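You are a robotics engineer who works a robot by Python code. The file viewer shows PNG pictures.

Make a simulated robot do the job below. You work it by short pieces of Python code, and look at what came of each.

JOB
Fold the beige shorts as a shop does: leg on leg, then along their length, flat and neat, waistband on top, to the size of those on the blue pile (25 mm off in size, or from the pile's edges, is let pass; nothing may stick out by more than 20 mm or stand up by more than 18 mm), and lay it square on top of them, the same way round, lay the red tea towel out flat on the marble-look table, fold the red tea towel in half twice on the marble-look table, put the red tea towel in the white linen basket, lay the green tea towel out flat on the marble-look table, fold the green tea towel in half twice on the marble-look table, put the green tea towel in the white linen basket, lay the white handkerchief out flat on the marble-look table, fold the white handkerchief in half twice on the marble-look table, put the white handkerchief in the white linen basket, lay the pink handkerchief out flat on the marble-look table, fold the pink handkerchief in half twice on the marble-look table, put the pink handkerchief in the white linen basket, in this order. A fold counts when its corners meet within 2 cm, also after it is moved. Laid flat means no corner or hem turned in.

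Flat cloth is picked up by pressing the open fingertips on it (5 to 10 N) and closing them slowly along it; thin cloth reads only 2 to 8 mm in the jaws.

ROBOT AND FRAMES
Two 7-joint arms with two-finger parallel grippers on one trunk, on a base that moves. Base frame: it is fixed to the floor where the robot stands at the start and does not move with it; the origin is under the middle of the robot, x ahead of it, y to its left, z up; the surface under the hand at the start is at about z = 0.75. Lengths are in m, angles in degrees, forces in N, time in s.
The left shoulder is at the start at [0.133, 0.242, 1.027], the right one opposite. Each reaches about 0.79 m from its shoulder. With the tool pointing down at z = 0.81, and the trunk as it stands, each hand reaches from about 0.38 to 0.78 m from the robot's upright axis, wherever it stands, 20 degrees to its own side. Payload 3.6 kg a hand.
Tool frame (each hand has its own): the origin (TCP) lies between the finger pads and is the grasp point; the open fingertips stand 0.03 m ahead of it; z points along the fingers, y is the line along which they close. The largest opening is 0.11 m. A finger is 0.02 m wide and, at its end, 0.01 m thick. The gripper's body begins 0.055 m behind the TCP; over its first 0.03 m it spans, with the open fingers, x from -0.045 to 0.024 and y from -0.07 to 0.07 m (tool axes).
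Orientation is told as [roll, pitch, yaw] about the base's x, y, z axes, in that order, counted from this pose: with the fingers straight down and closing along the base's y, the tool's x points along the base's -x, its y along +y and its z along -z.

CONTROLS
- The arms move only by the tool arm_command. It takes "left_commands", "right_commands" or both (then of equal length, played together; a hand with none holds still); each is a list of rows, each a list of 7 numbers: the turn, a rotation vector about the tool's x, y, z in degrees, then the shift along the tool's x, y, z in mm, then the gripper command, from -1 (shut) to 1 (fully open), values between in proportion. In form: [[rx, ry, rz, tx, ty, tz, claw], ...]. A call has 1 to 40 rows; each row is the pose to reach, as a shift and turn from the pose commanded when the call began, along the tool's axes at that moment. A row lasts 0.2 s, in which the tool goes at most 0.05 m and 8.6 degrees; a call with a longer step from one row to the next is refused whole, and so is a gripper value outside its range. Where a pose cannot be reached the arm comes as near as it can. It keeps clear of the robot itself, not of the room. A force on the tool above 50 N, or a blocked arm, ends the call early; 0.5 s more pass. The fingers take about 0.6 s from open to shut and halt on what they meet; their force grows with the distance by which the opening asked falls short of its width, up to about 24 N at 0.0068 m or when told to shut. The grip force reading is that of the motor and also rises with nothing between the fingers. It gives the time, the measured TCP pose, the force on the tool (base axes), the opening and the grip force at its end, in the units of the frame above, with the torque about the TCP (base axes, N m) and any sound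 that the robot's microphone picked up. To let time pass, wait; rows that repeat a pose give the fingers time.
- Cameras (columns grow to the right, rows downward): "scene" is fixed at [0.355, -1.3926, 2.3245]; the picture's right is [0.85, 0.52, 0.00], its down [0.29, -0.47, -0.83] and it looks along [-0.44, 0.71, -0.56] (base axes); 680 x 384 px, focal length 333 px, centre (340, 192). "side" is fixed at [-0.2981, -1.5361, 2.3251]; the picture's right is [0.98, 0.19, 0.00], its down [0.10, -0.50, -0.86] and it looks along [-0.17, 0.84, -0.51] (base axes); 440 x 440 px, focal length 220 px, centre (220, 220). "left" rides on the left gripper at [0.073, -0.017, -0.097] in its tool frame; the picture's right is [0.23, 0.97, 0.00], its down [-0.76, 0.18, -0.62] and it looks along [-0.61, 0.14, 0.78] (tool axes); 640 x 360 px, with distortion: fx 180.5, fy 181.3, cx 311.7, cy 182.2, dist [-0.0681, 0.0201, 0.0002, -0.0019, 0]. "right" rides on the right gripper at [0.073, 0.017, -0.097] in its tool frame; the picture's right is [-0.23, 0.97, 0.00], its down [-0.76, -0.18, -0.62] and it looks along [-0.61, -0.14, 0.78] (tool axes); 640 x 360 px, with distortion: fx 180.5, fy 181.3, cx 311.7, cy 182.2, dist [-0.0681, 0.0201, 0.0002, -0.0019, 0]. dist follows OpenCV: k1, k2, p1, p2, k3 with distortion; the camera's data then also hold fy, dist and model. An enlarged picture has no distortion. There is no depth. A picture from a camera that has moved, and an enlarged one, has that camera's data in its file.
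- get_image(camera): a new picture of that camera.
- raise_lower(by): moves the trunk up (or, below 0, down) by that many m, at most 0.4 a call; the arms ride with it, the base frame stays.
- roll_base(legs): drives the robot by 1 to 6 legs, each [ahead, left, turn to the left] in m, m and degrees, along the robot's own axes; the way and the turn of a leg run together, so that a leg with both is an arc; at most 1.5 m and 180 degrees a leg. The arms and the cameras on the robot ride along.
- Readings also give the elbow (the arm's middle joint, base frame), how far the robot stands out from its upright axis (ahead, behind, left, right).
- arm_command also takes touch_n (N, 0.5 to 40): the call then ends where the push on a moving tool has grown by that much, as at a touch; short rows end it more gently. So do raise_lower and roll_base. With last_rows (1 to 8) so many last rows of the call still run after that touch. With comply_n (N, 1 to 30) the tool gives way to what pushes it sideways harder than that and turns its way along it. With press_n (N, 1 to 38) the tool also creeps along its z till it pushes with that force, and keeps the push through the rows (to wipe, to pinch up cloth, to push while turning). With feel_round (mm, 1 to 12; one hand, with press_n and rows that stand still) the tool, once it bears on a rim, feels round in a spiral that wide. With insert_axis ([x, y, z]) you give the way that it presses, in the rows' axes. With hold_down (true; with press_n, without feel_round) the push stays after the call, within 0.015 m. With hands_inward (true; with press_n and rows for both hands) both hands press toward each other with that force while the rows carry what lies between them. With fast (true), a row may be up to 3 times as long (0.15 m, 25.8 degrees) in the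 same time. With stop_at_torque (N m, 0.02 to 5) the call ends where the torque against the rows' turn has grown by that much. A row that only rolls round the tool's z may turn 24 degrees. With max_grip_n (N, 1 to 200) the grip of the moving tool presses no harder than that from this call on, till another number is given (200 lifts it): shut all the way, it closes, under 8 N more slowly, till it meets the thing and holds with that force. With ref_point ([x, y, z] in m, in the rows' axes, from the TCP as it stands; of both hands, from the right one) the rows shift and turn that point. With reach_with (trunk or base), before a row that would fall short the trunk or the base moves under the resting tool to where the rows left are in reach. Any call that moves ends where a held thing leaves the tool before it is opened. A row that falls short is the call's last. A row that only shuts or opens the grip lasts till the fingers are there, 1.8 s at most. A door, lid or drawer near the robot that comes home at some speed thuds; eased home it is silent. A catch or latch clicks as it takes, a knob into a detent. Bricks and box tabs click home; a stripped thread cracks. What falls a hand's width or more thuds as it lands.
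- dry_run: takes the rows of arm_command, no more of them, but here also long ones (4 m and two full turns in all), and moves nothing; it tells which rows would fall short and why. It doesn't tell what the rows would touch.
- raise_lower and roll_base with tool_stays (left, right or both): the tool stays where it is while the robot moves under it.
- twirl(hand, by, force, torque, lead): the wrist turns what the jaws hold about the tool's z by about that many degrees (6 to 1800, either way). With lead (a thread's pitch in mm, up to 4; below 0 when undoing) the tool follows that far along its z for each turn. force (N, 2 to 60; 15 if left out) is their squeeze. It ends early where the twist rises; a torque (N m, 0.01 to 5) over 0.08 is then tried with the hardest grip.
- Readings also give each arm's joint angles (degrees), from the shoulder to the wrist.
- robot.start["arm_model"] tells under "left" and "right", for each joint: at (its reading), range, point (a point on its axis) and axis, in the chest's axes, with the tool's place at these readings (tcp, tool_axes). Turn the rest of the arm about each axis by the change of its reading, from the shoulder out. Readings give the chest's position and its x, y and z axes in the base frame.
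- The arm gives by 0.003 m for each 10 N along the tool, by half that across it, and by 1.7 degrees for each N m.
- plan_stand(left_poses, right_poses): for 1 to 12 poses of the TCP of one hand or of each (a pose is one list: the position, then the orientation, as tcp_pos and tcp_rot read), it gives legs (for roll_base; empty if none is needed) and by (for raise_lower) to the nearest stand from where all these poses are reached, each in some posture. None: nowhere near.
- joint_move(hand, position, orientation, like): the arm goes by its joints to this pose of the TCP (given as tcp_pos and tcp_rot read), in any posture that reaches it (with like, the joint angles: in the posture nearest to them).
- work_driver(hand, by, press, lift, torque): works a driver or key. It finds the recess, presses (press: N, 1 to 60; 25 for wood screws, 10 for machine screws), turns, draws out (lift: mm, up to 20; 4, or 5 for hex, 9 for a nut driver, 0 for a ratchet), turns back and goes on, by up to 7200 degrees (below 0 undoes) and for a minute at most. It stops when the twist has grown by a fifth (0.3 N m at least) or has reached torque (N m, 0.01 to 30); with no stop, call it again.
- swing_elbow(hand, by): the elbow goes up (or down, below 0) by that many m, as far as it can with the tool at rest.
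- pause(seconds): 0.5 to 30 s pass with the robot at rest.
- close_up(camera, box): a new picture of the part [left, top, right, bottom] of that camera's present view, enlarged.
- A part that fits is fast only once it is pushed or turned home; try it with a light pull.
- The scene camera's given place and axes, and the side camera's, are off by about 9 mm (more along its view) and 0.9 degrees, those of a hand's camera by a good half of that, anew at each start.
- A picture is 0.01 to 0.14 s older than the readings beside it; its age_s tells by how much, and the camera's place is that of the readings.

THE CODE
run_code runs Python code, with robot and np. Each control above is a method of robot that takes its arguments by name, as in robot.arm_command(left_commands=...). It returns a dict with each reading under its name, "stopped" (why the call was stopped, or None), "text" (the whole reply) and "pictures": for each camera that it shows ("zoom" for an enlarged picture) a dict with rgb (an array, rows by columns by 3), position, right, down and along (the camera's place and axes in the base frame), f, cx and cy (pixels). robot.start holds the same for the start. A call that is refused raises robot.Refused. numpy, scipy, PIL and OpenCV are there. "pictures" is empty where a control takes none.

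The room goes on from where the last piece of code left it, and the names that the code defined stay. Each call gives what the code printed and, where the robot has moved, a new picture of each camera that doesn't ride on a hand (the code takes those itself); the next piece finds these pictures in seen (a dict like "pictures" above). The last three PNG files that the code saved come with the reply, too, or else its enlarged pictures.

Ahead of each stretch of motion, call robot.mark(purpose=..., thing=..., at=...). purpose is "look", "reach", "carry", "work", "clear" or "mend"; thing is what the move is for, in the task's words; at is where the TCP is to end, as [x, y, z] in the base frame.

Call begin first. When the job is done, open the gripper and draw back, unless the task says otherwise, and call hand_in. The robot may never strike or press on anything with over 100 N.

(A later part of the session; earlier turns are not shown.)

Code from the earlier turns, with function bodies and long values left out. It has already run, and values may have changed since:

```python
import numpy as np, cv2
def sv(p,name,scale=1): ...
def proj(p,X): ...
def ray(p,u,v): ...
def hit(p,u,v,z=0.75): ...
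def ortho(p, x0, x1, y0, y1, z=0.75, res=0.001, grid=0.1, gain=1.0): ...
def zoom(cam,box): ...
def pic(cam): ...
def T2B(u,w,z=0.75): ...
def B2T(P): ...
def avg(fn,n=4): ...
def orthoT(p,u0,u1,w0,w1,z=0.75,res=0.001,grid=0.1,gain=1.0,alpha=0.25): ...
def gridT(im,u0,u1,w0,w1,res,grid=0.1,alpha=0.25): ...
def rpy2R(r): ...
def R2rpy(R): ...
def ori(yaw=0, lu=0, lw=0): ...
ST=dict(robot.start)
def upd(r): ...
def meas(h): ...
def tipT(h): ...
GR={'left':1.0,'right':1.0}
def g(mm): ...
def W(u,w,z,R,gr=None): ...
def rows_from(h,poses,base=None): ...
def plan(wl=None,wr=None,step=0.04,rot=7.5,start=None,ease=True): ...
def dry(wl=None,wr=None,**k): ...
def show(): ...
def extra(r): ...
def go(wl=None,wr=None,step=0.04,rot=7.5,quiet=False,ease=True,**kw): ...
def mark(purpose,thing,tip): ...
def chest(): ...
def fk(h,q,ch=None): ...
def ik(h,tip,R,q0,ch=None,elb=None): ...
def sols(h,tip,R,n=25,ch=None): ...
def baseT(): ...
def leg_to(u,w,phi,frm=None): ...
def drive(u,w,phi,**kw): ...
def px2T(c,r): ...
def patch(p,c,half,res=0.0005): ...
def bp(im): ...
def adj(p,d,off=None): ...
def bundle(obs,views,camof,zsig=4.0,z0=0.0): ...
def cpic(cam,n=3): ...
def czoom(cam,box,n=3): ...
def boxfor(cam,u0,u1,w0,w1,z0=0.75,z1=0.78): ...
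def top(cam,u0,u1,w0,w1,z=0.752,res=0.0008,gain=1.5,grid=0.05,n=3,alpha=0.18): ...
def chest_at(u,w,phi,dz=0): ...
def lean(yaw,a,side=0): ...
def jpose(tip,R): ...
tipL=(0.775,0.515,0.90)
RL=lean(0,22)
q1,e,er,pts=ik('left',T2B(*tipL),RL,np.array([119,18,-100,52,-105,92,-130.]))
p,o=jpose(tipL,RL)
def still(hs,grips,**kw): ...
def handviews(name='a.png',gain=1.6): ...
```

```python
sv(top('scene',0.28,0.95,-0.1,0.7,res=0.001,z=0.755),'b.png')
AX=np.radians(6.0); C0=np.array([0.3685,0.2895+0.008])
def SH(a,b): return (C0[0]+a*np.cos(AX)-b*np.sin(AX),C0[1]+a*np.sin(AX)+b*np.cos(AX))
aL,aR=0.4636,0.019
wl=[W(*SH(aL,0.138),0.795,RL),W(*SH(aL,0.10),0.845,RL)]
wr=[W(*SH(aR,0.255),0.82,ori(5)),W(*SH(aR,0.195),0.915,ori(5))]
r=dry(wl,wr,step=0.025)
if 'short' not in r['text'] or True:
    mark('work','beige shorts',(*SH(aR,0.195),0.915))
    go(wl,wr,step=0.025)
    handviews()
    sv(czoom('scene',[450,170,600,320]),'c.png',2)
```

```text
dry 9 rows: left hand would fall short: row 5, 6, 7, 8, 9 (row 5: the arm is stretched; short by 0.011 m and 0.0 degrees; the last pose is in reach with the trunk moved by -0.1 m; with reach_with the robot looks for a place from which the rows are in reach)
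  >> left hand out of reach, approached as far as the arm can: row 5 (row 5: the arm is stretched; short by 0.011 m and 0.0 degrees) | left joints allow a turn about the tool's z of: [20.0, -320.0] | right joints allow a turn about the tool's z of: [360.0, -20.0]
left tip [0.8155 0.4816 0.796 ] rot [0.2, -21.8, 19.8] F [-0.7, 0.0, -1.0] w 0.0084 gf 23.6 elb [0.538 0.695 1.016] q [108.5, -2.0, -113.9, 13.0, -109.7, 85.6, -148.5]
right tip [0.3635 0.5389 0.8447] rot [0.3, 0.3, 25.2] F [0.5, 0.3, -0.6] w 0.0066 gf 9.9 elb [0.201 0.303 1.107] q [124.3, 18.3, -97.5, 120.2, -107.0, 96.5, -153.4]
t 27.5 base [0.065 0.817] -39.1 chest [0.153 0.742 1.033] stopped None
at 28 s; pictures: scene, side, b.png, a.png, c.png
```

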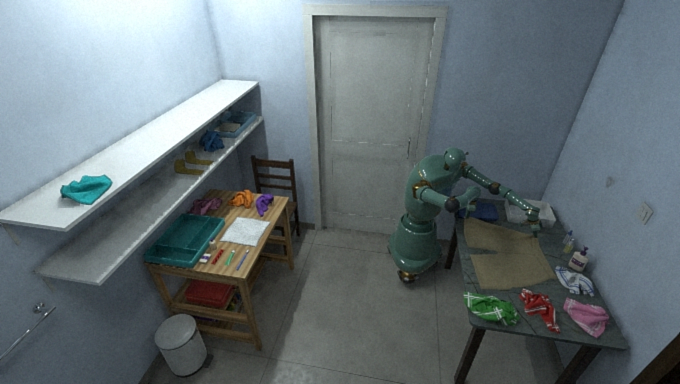

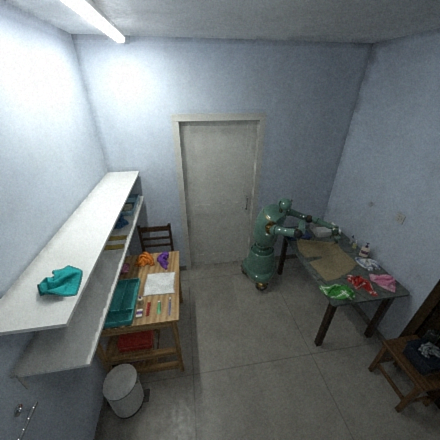

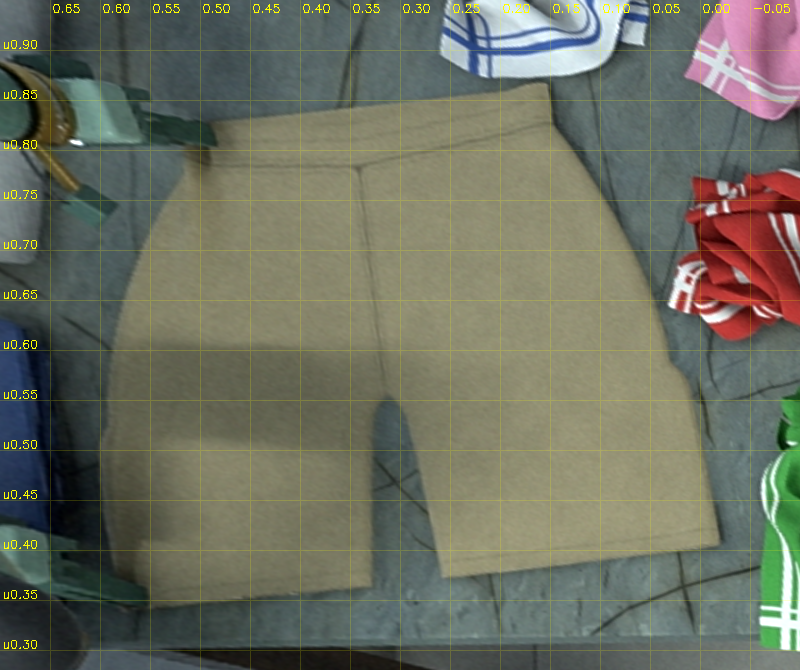

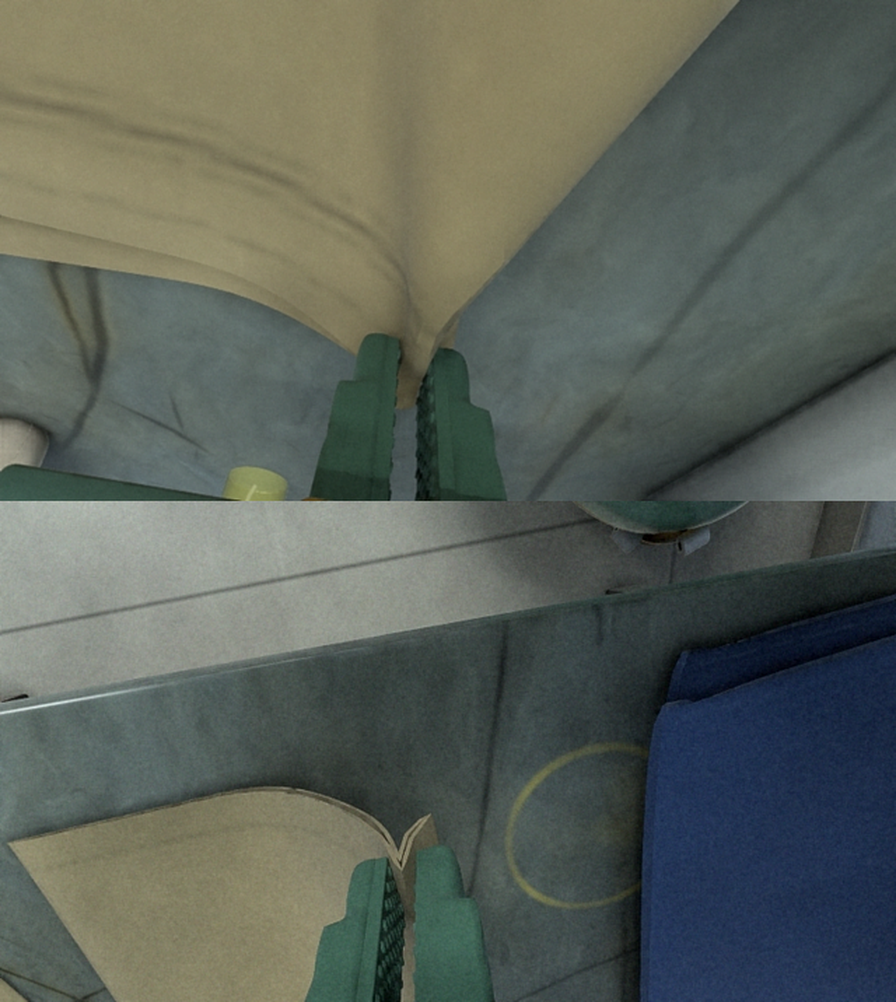

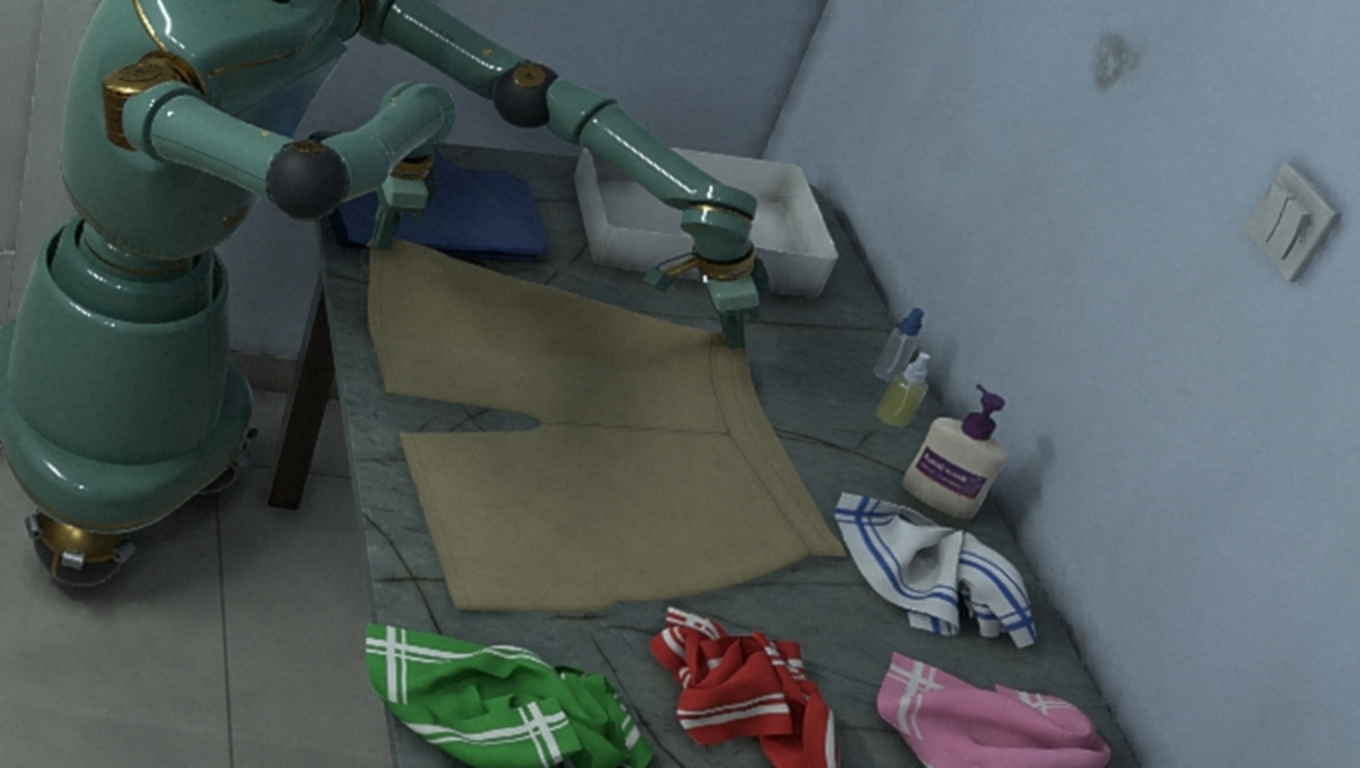

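```python
def ok(r): return not any('short' in k for k in r.keys())
def safe(wl,wr,**k):
    r=dry(wl,wr,**{a:b for a,b in k.items() if a in('step','rot')})
    if ok(r): return go(wl,wr,**k)
    print('NOT MOVED'); return None
C0=np.array([0.371,0.2995])
aL,aR=0.4625,0.016
wl=[W(*SH(aL,0.098),0.843,ori(-5,26,-20))]
wr=[W(*SH(aR,0.19),0.915,ori(5))]
safe(wl,wr,step=0.025)
def ride(tl,tr):
    a=np.array([tipT('left')[:2],tipT('right')[:2]]); b=np.array([tl[:2],tr[:2]])
    da=a[0]-a[1];db=b[0]-b[1]; ang=np.arctan2(db[1],db[0])-np.arctan2(da[1],da[0]); ang=(ang+np.pi)%(2*np.pi)-np.pi
    M=np.array([[np.cos(ang),-np.sin(ang)],[np.sin(ang),np.cos(ang)]]); bs=baseT()
    return (*(b.mean(0)+M@(bs[:2]-a.mean(0))),bs[2]+np.degrees(ang))
print(ride(SH(aL,-0.07),SH(aR,-0.15)),ride(SH(aL,-0.05),SH(aR,-0.13)))
```

```text
dry 5 rows: every row is in reach
  >> left joints allow a turn about the tool's z of: [40.0, -310.0] | right joints allow a turn about the tool's z of: [360.0, 0.0]
left tip [0.8205 0.4457 0.8422] rot [-19.1, -26.9, 19.7] F [-0.6, 0.1, -1.0] w 0.0084 gf 24.3 elb [0.597 0.777 1.054] q [115.0, 16.7, -106.4, 48.6, -113.4, 66.0, -126.8]
right tip [0.367  0.4905 0.9149] rot [-0.2, 0.2, 24.6] F [1.0, 0.2, -1.1] w 0.0066 gf 9.9 elb [0.159 0.291 1.147] q [132.9, 25.2, -95.4, 115.4, -100.3, 103.7, -167.8]
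t 29.7 base [0.065 0.817] -39.1 chest [0.153 0.743 1.034] stopped None
(np.float64(0.00010955361639986005), np.float64(0.34261540906395915), np.float64(-17.299796122316337)) (np.float64(-0.001981015648953255), np.float64(0.3625058469713246), np.float64(-17.299796122316337))
at 30 s; pictures: scene, side
```

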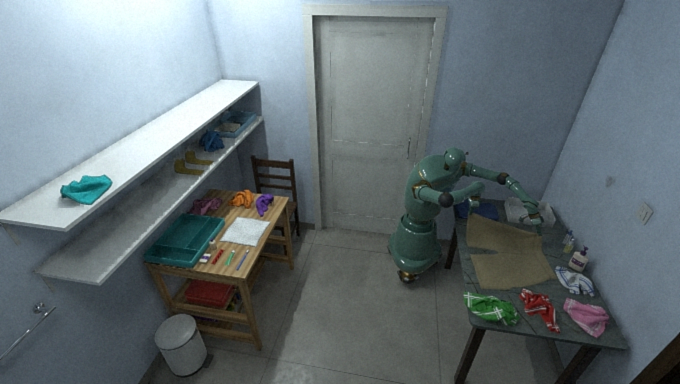

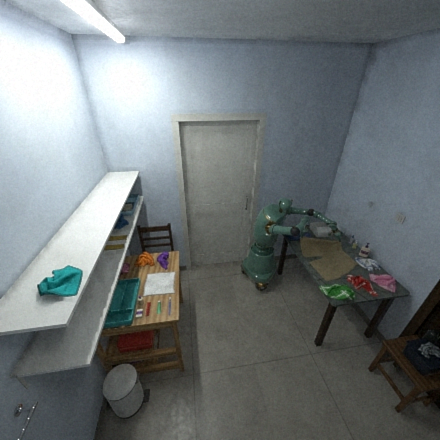

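```python
tg=ride(SH(aL,-0.055),SH(aR,-0.135))
mark('work','beige shorts',(*SH(aR,-0.135),0.915))
drive(*tg)
handviews()
sv(czoom('scene',[450,190,600,340]),'c.png',2)
```

```text
left tip [0.8399 0.2971 0.8423] rot [-19.1, -27.3, 41.6] F [-0.3, 0.0, -0.7] w 0.0083 gf 23.5 elb [0.509 0.522 1.054] q [115.0, 16.8, -106.5, 48.9, -113.7, 65.8, -126.4]
right tip [0.4016 0.1692 0.9152] rot [-0.2, 0.2, 46.5] F [1.0, 0.8, -1.0] w 0.0064 gf 9.8 elb [ 0.282 -0.093  1.147] q [132.9, 25.3, -95.3, 115.4, -100.2, 103.7, -167.8]
t 33.8 base [0.001 0.358] -16.7 chest [0.11  0.324 1.034] stopped None
at 34 s; pictures: scene, side, a.png, c.png
```

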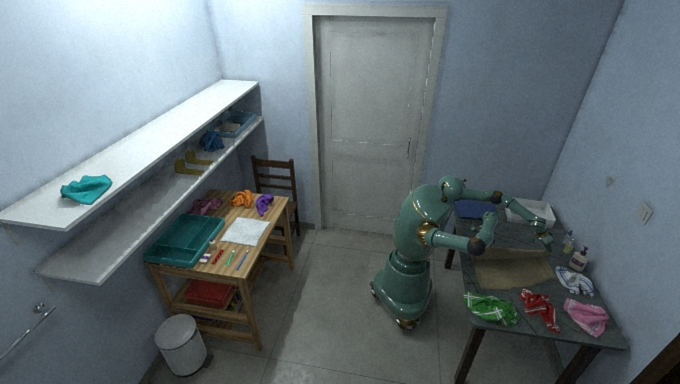

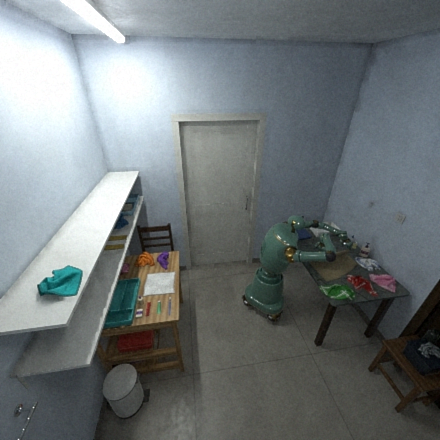

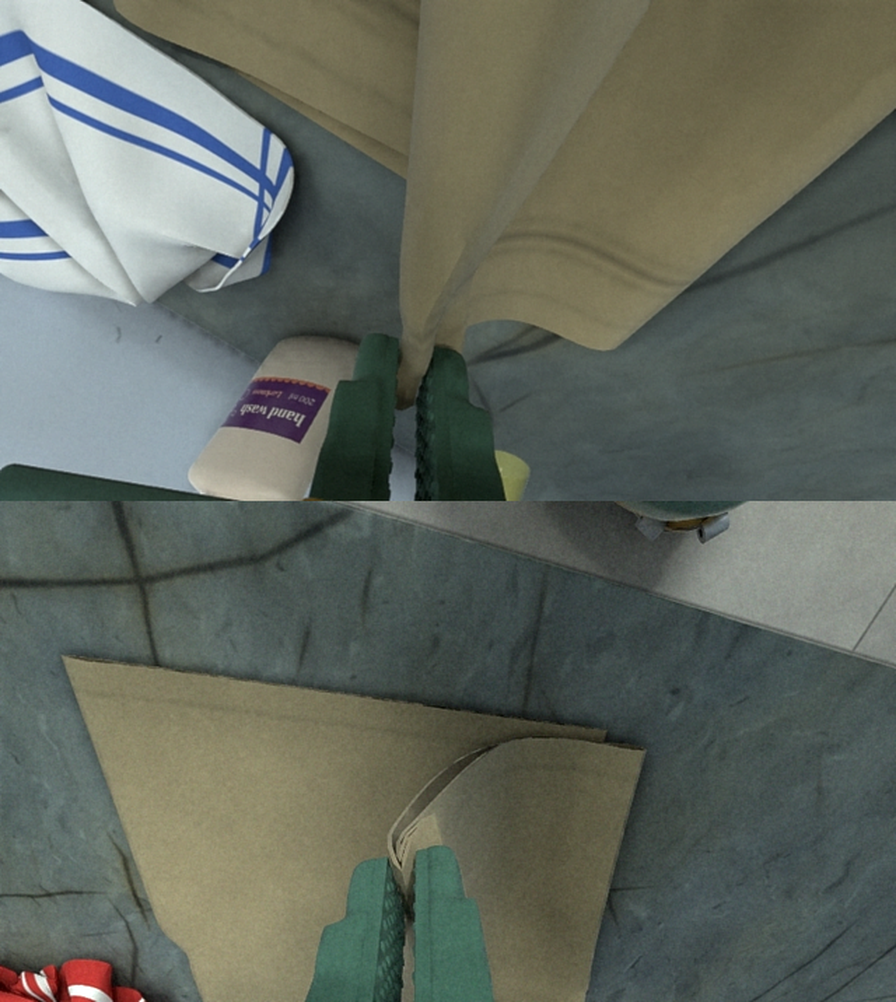

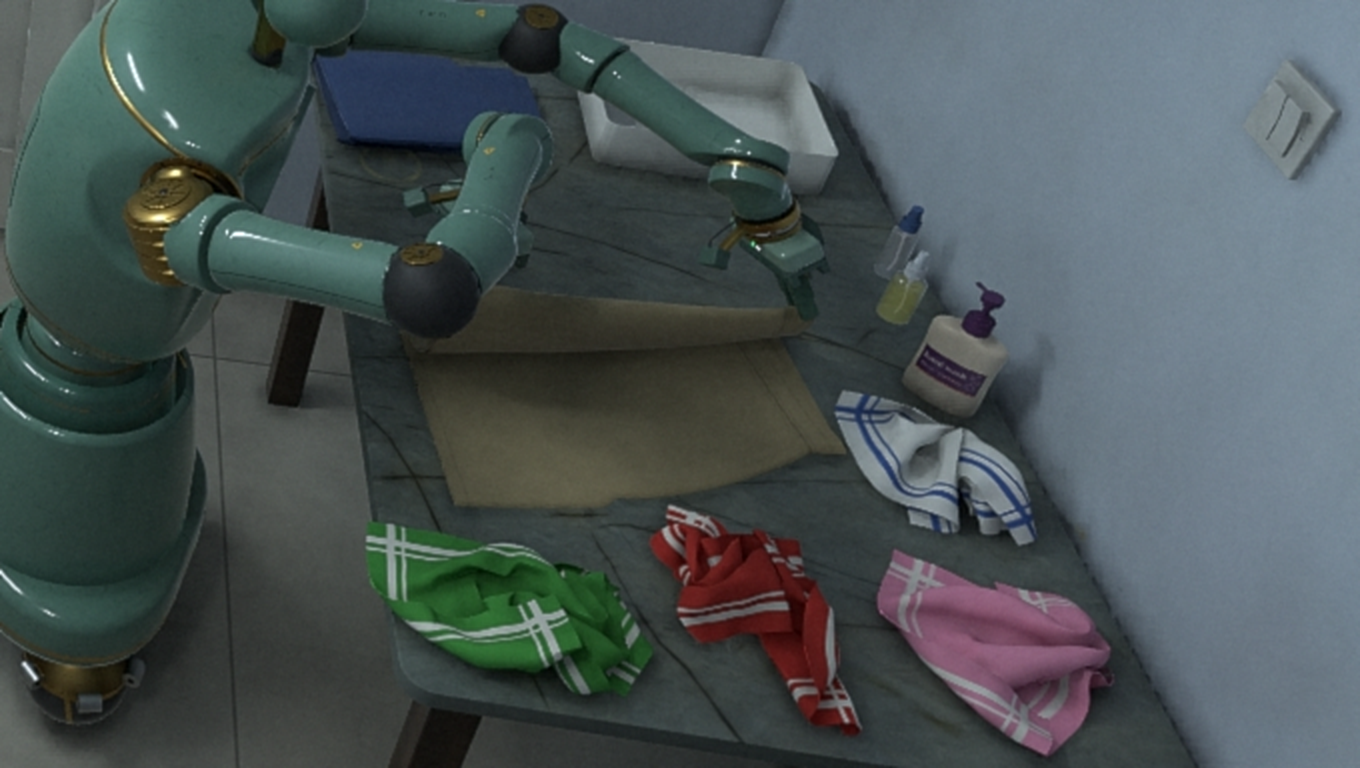

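```python
def chk(h,tip,R,ch,q0=None):
    q0=np.array(ST[h+'_joint angles']) if q0 is None else q0
    q,e,er,pts=ik(h,T2B(*tip),R,q0,ch); print(h,np.round(tip,3),np.round(q),'e %.3f %.1f'%(e,er),'elb',np.round(B2T(pts[3]),2)); return q
ch=chest_at(0.07,0.245,-17)
for h in('left','right'): chk(h,tipT(h),meas(h)[1],ch)
chk('left',(*SH(aL,-0.13),0.778),ori(3,25,18),ch); chk('right',(*SH(aR,-0.262),0.772),ori(6,0,35),ch)
mark('work','beige shorts',tipT('right'))
drive(0.07,0.245,-17,tool_stays='both')
Rr=cpic('right');Ll=cpic('left')
sv(np.hstack([orthoT(Rr,0.3,0.95,-0.1,0.45,z=0.755,res=0.0008,gain=1.6,grid=0.05,alpha=0.12),top('scene',0.3,0.95,-0.1,0.45,z=0.755)]),'b.png')
```

```text
left [0.84  0.297 0.842] [ 122.   44. -110.   89. -125.   68. -113.] e 0.000 0.0 elb [0.55 0.56 1.07]
right [0.402 0.169 0.915] [ 132.    7.  -87.  119.  -98.  102. -144.] e 0.000 0.0 elb [ 0.4  -0.12  1.15]
left [0.845 0.219 0.778] [ 116.    7. -125.   52. -119.   86. -137.] e 0.000 0.0 elb [0.57 0.36 1.05]
right [0.414 0.041 0.772] [ 101.   56.  -97.  131.  -98.   63. -153.] e 0.000 0.0 elb [ 0.24 -0.31  1.  ]
left tip [0.8402 0.2984 0.8424] rot [-19.1, -27.5, 41.8] F [0.2, 0.5, -0.8] w 0.0083 gf 23.6 elb [0.553 0.558 1.078] q [122.9, 44.7, -111.7, 89.3, -124.5, 66.7, -111.8]
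right tip [0.4025 0.1703 0.9148] rot [-0.3, 0.3, 46.6] F [0.4, 0.6, -0.9] w 0.0064 gf 9.5 elb [ 0.396 -0.118  1.154] q [132.0, 6.7, -86.9, 118.7, -98.0, 101.6, -144.1]
t 37.2 base [0.069 0.241] -17.4 chest [0.179 0.212 1.034] stopped None
at 38 s; pictures: scene, side, b.png
```

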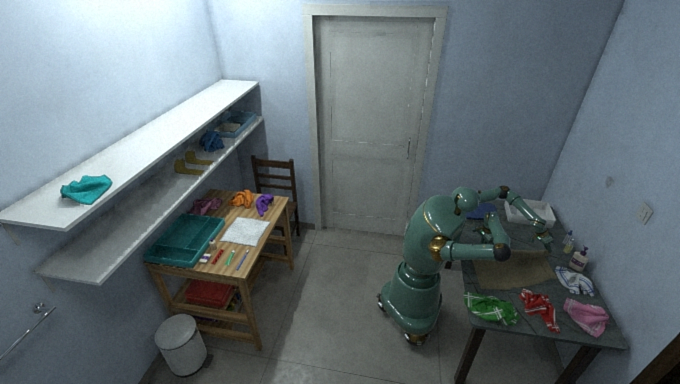

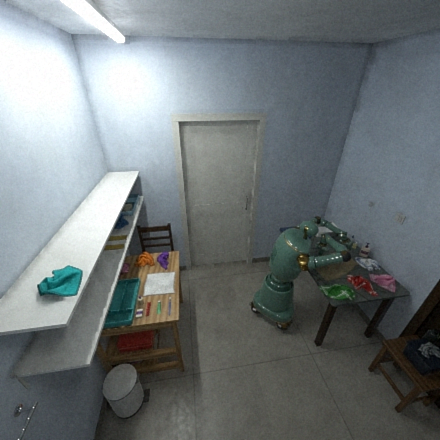

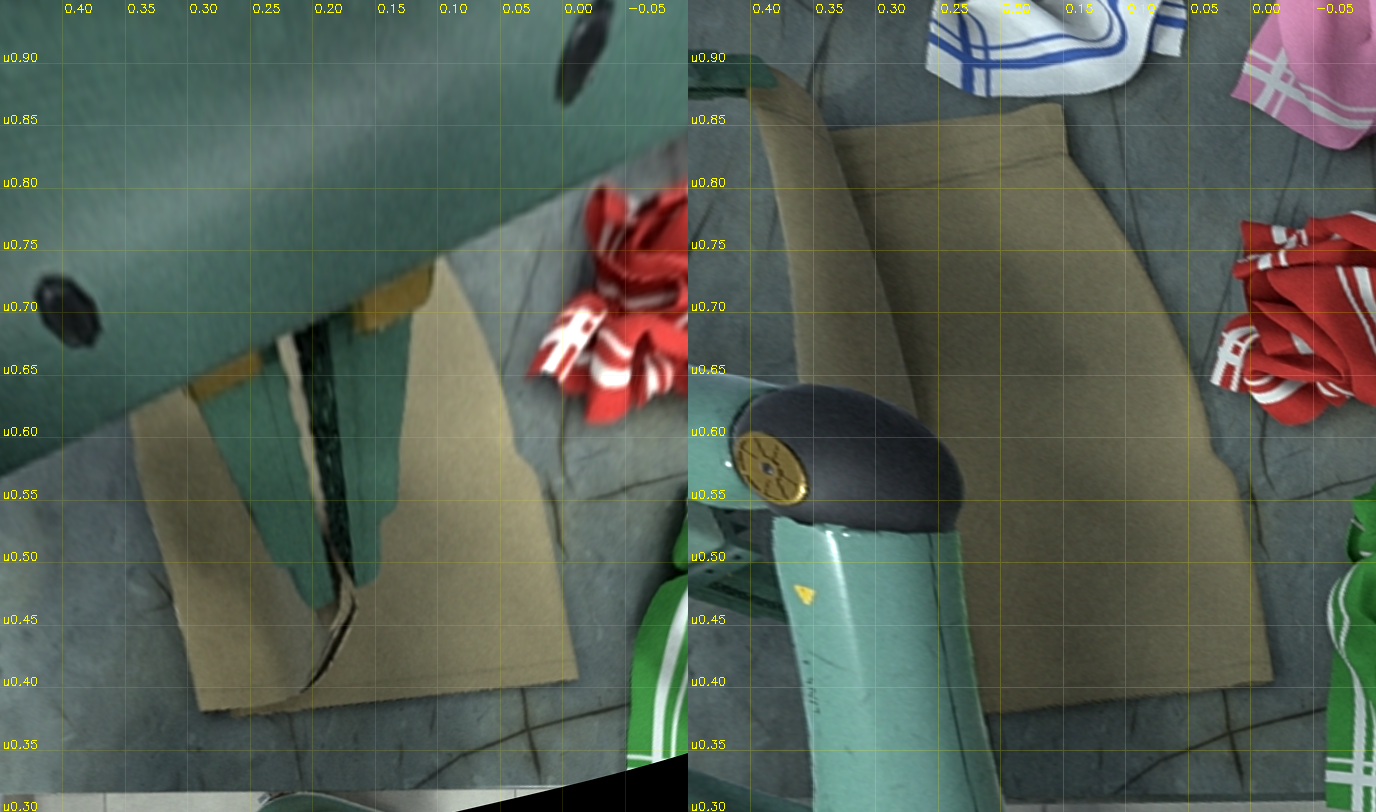

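```python
wl=[W(0.843,0.235,0.818,ori(10,25,2)),W(0.844,0.202,0.782,ori(3,25,18))]
wr=[W(0.411,0.085,0.855,ori(14,0,15)),W(0.417,0.036,0.778,ori(6,0,30))]
mark('work','beige shorts',(0.417,0.036,0.778))
safe(wl,wr,step=0.022,rot=6)
handviews()
sv(top('scene',0.3,0.95,-0.1,0.45,z=0.757),'b.png')
```

```text
dry 10 rows: every row is in reach
  >> left joints allow a turn about the tool's z of: [30.0, -320.0] | right joints allow a turn about the tool's z of: [330.0, -20.0]
left tip [0.8439 0.2014 0.7827] rot [17.8, -25.7, 19.0] F [-0.6, 0.4, -0.7] w 0.0083 gf 23.6 elb [0.566 0.344 1.051] q [115.7, 4.4, -124.2, 47.8, -118.7, 87.4, -138.8]
right tip [0.4172 0.0364 0.7779] rot [29.8, -3.0, 25.2] F [0.0, 0.6, -0.1] w 0.0062 gf 9.0 elb [ 0.251 -0.31   0.994] q [99.6, 53.7, -92.8, 131.2, -103.8, 71.0, -149.8]
t 40.6 base [0.069 0.241] -17.4 chest [0.179 0.211 1.034] stopped None
at 41 s; pictures: scene, side, a.png, b.png
```

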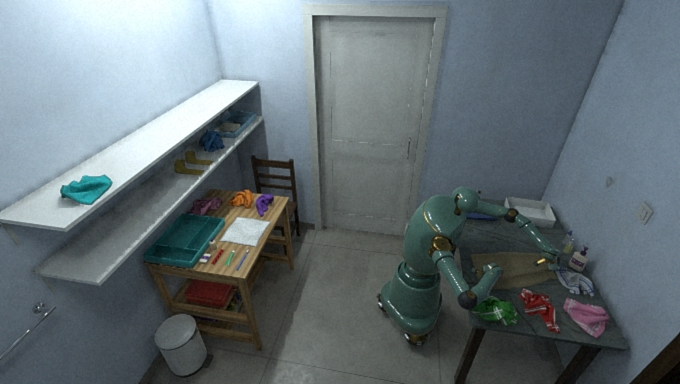

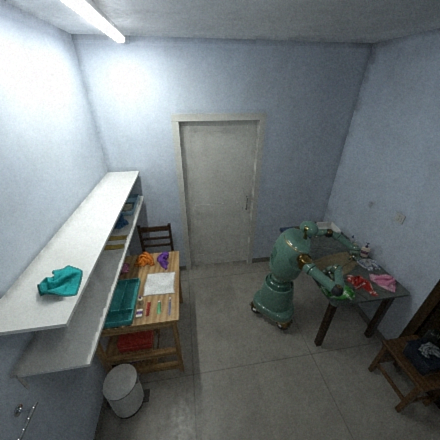

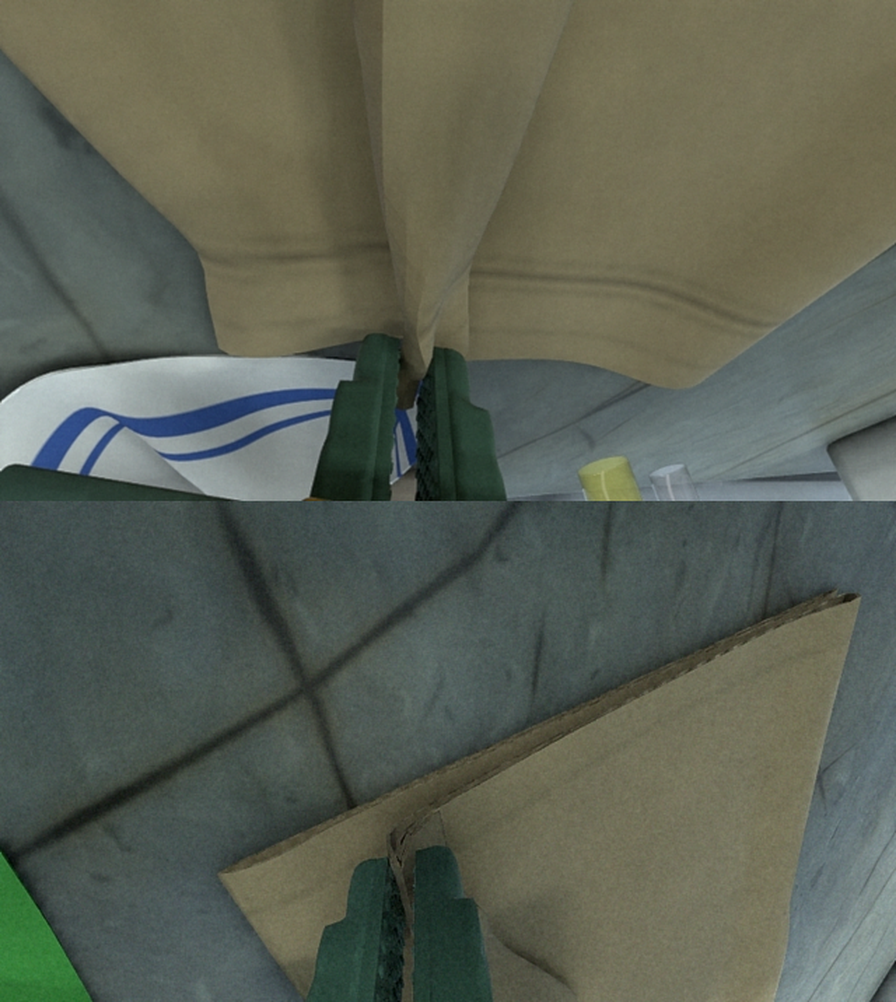

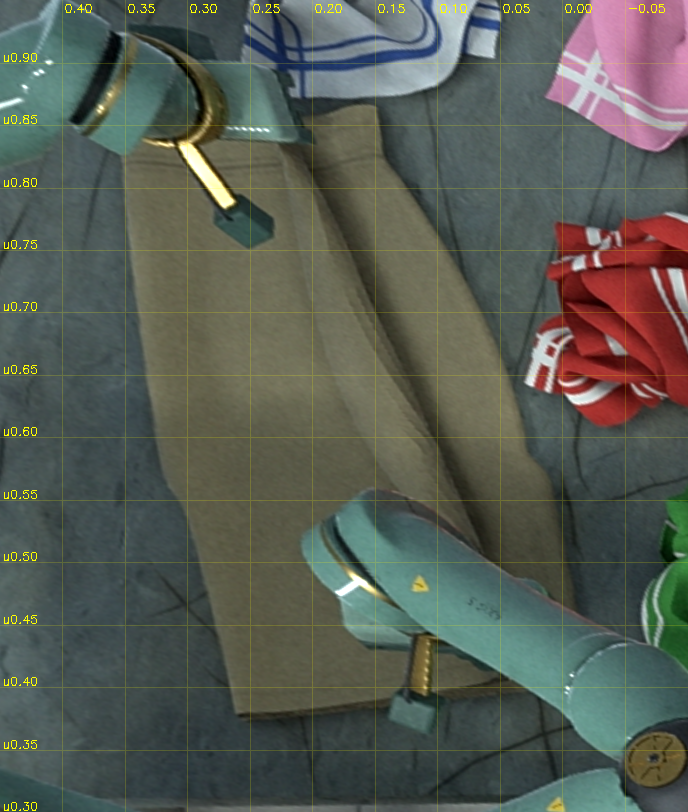

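```python
mark('clear','beige shorts',(0.42,-0.01,0.80))
wl=[W(0.844,0.196,0.781,ori(3,25,18),g(36)),W(0.848,0.150,0.786,ori(3,25,18),g(40))]
wr=[W(0.417,0.030,0.778,ori(6,0,30),g(36)),W(0.421,-0.015,0.787,ori(6,0,25),g(40))]
safe(wl,wr,step=0.015,rot=6)
handviews()
sv(top('scene',0.3,0.95,-0.1,0.45,z=0.757),'b.png')
```

```text
dry 6 rows: every row is in reach
  >> left joints allow a turn about the tool's z of: [0.0, 0.0] | right joints allow a turn about the tool's z of: [360.0, -10.0]
left tip [0.8471 0.1509 0.785 ] rot [17.9, -25.5, 18.6] F [-0.2, 0.4, -0.8] w 0.0403 gf 0.1 elb [0.521 0.255 1.001] q [106.3, -14.0, -125.0, 11.5, -113.9, 90.3, -156.9]
right tip [ 0.4212 -0.0154  0.7874] rot [25.1, -2.6, 25.4] F [0.0, 0.1, -0.2] w 0.0391 gf 0.0 elb [ 0.225 -0.321  1.012] q [103.7, 59.1, -93.4, 129.2, -102.4, 77.9, -159.0]
t 42.6 base [0.069 0.241] -17.4 chest [0.178 0.212 1.034] stopped None
at 43 s; pictures: scene, side, a.png, b.png
```

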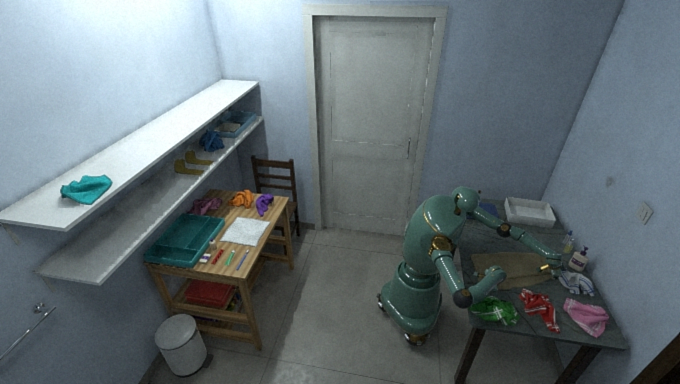

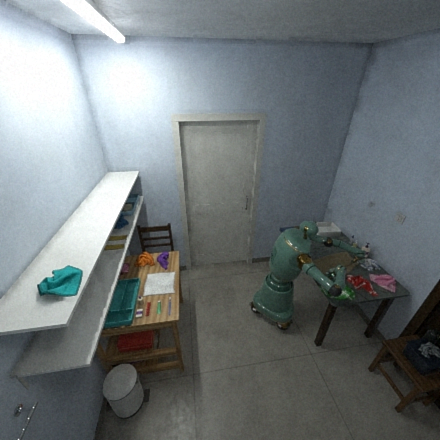

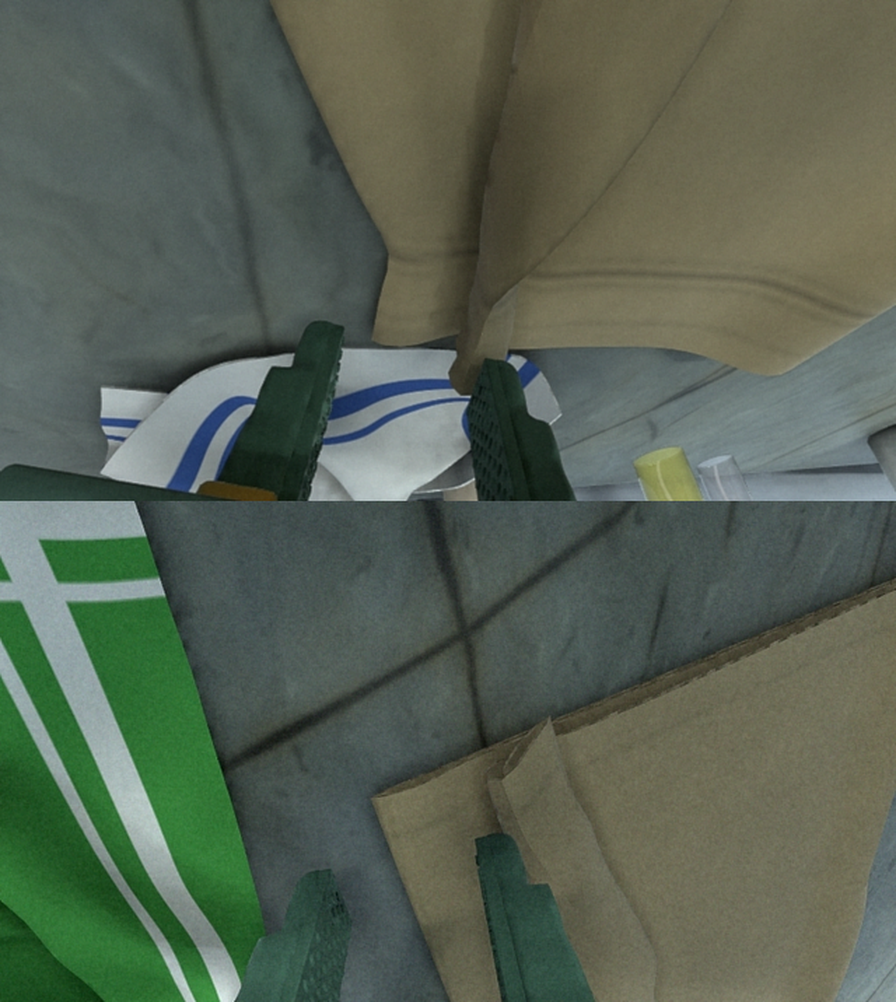

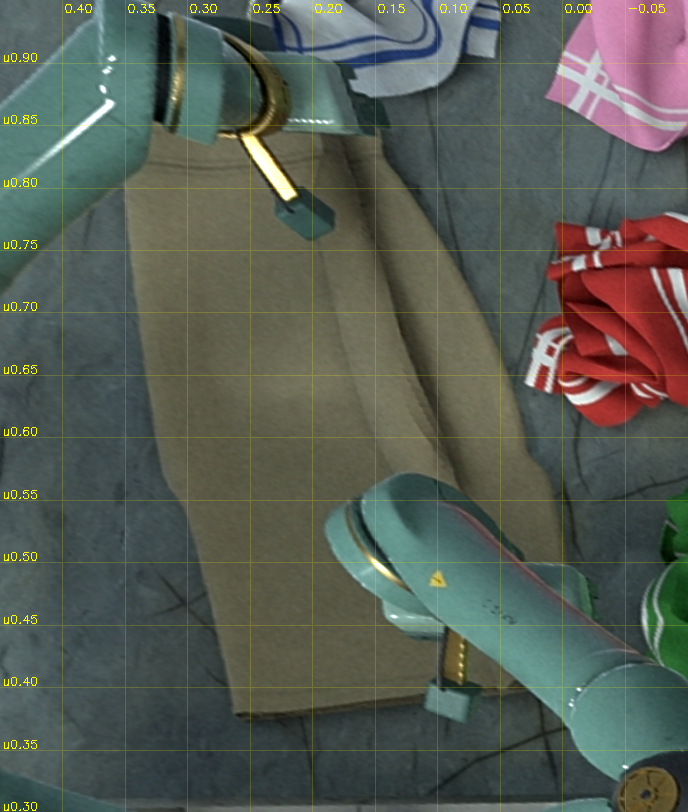

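```python
Ll=cpic('left');Rr=cpic('right')
sv(np.clip(np.vstack([Ll['rgb'][:240],Rr['rgb'][:240]])*1.6,0,255),'a.png',2)
sv(np.clip(czoom('scene',[470,235,560,300],5)['rgb']*1.7,0,255),'b.png',2)
sv(np.clip(czoom('side',[305,235,370,300],5)['rgb']*1.7,0,255),'c.png',2)
```

```text
at 43 s; pictures: a.png, b.png, c.png
```

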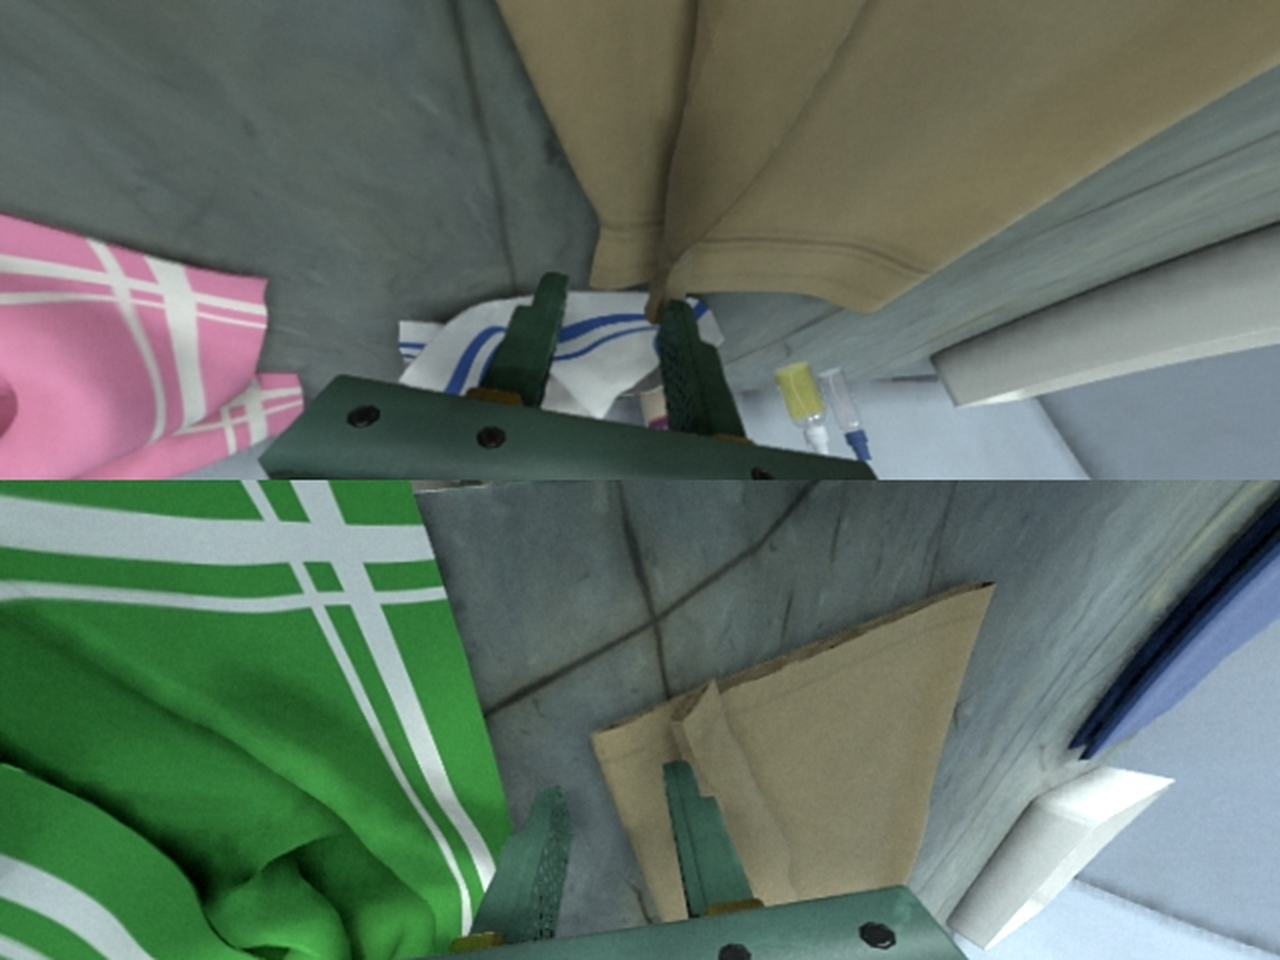

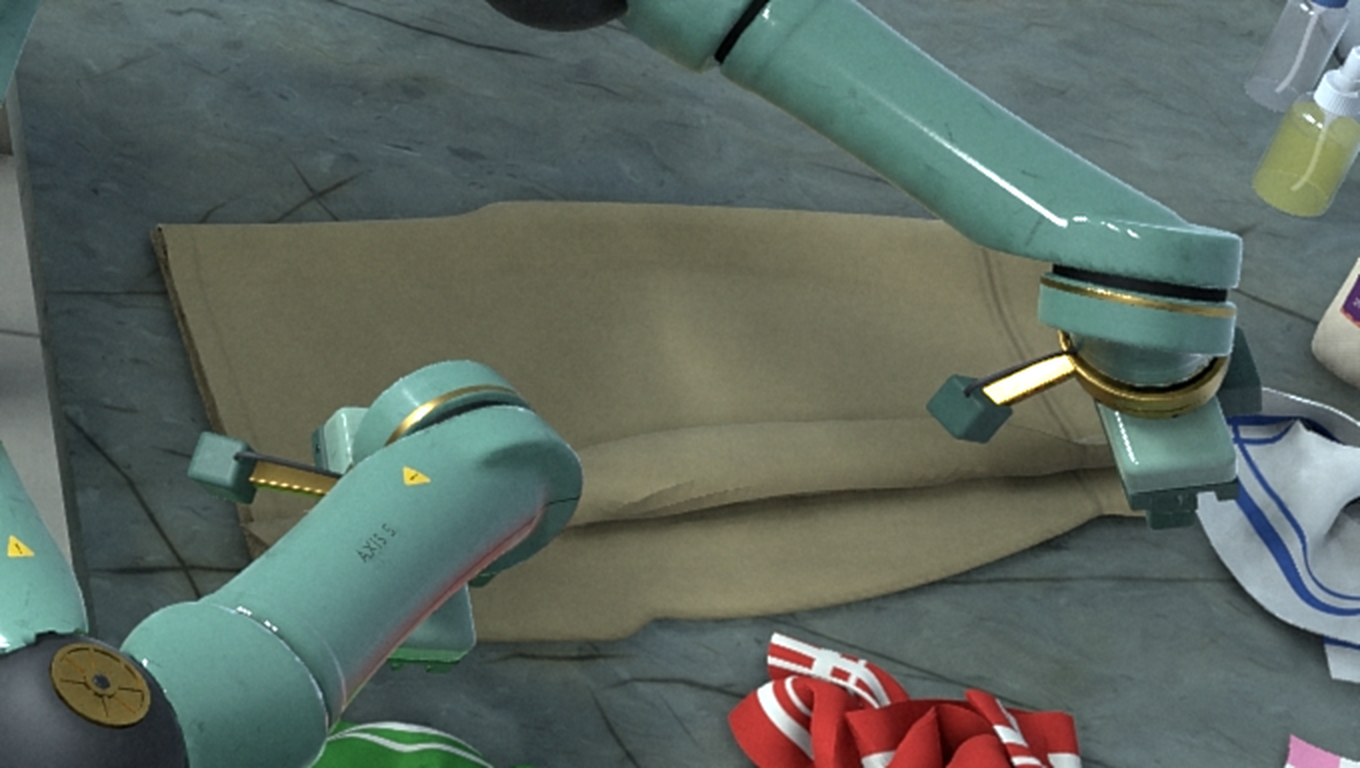

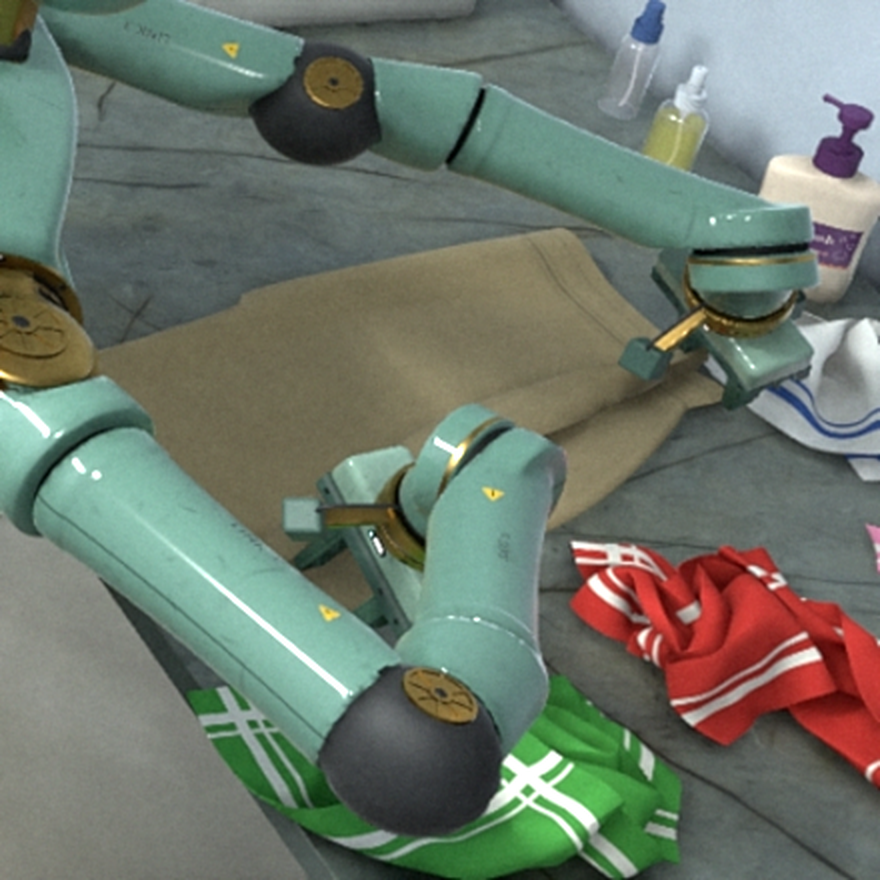

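```python
def lw_(yaw,a,ax=6):  # lean a toward +b (left of the shorts' axis)
    y=np.radians(ax); return ori(yaw,-a*np.sin(y),a*np.cos(y))
RLh=lw_(96,-25); RRw=lw_(-77,28,13)
wl=[W(0.82,0.19,0.83,ori(15,22,10),g(45)),W(0.62,0.27,0.83,lw_(88,-20),g(60)),W(0.579,0.273,0.776,RLh,g(60))]
wr=[W(0.44,0.01,0.84,ori(-5,0,25),g(60)),W(0.57,0.15,0.83,lw_(-70,28),1),W(0.585,0.178,0.774,RRw,1)]
mark('mend','beige shorts',(0.585,0.178,0.774))
safe(wl,wr,step=[0.03,0.04,0.025])
handviews()
sv(top('side',0.3,0.95,-0.1,0.45,z=0.757),'b.png')
```

```text
dry 18 rows: every row is in reach
  >> left joints allow a turn about the tool's z of: [160.0, -200.0] | right joints allow a turn about the tool's z of: [270.0, -90.0]
left tip [0.5791 0.271  0.7775] rot [0.3, 25.0, 116.2] F [0.9, 0.4, 0.0] w 0.0594 gf 0.1 elb [0.504 0.642 1.018] q [106.2, 63.6, -98.2, 128.3, -114.7, 67.7, -20.1]
right tip [0.5844 0.1784 0.7731] rot [0.0, 28.2, -57.1] F [0.0, 0.0, -0.1] w 0.11 gf 0.0 elb [ 0.413 -0.137  0.985] q [100.4, 9.3, -90.0, 80.1, -98.8, 82.5, -77.5]
t 46.6 base [0.069 0.241] -17.4 chest [0.179 0.212 1.034] stopped None
at 47 s; pictures: scene, side, a.png, b.png
```

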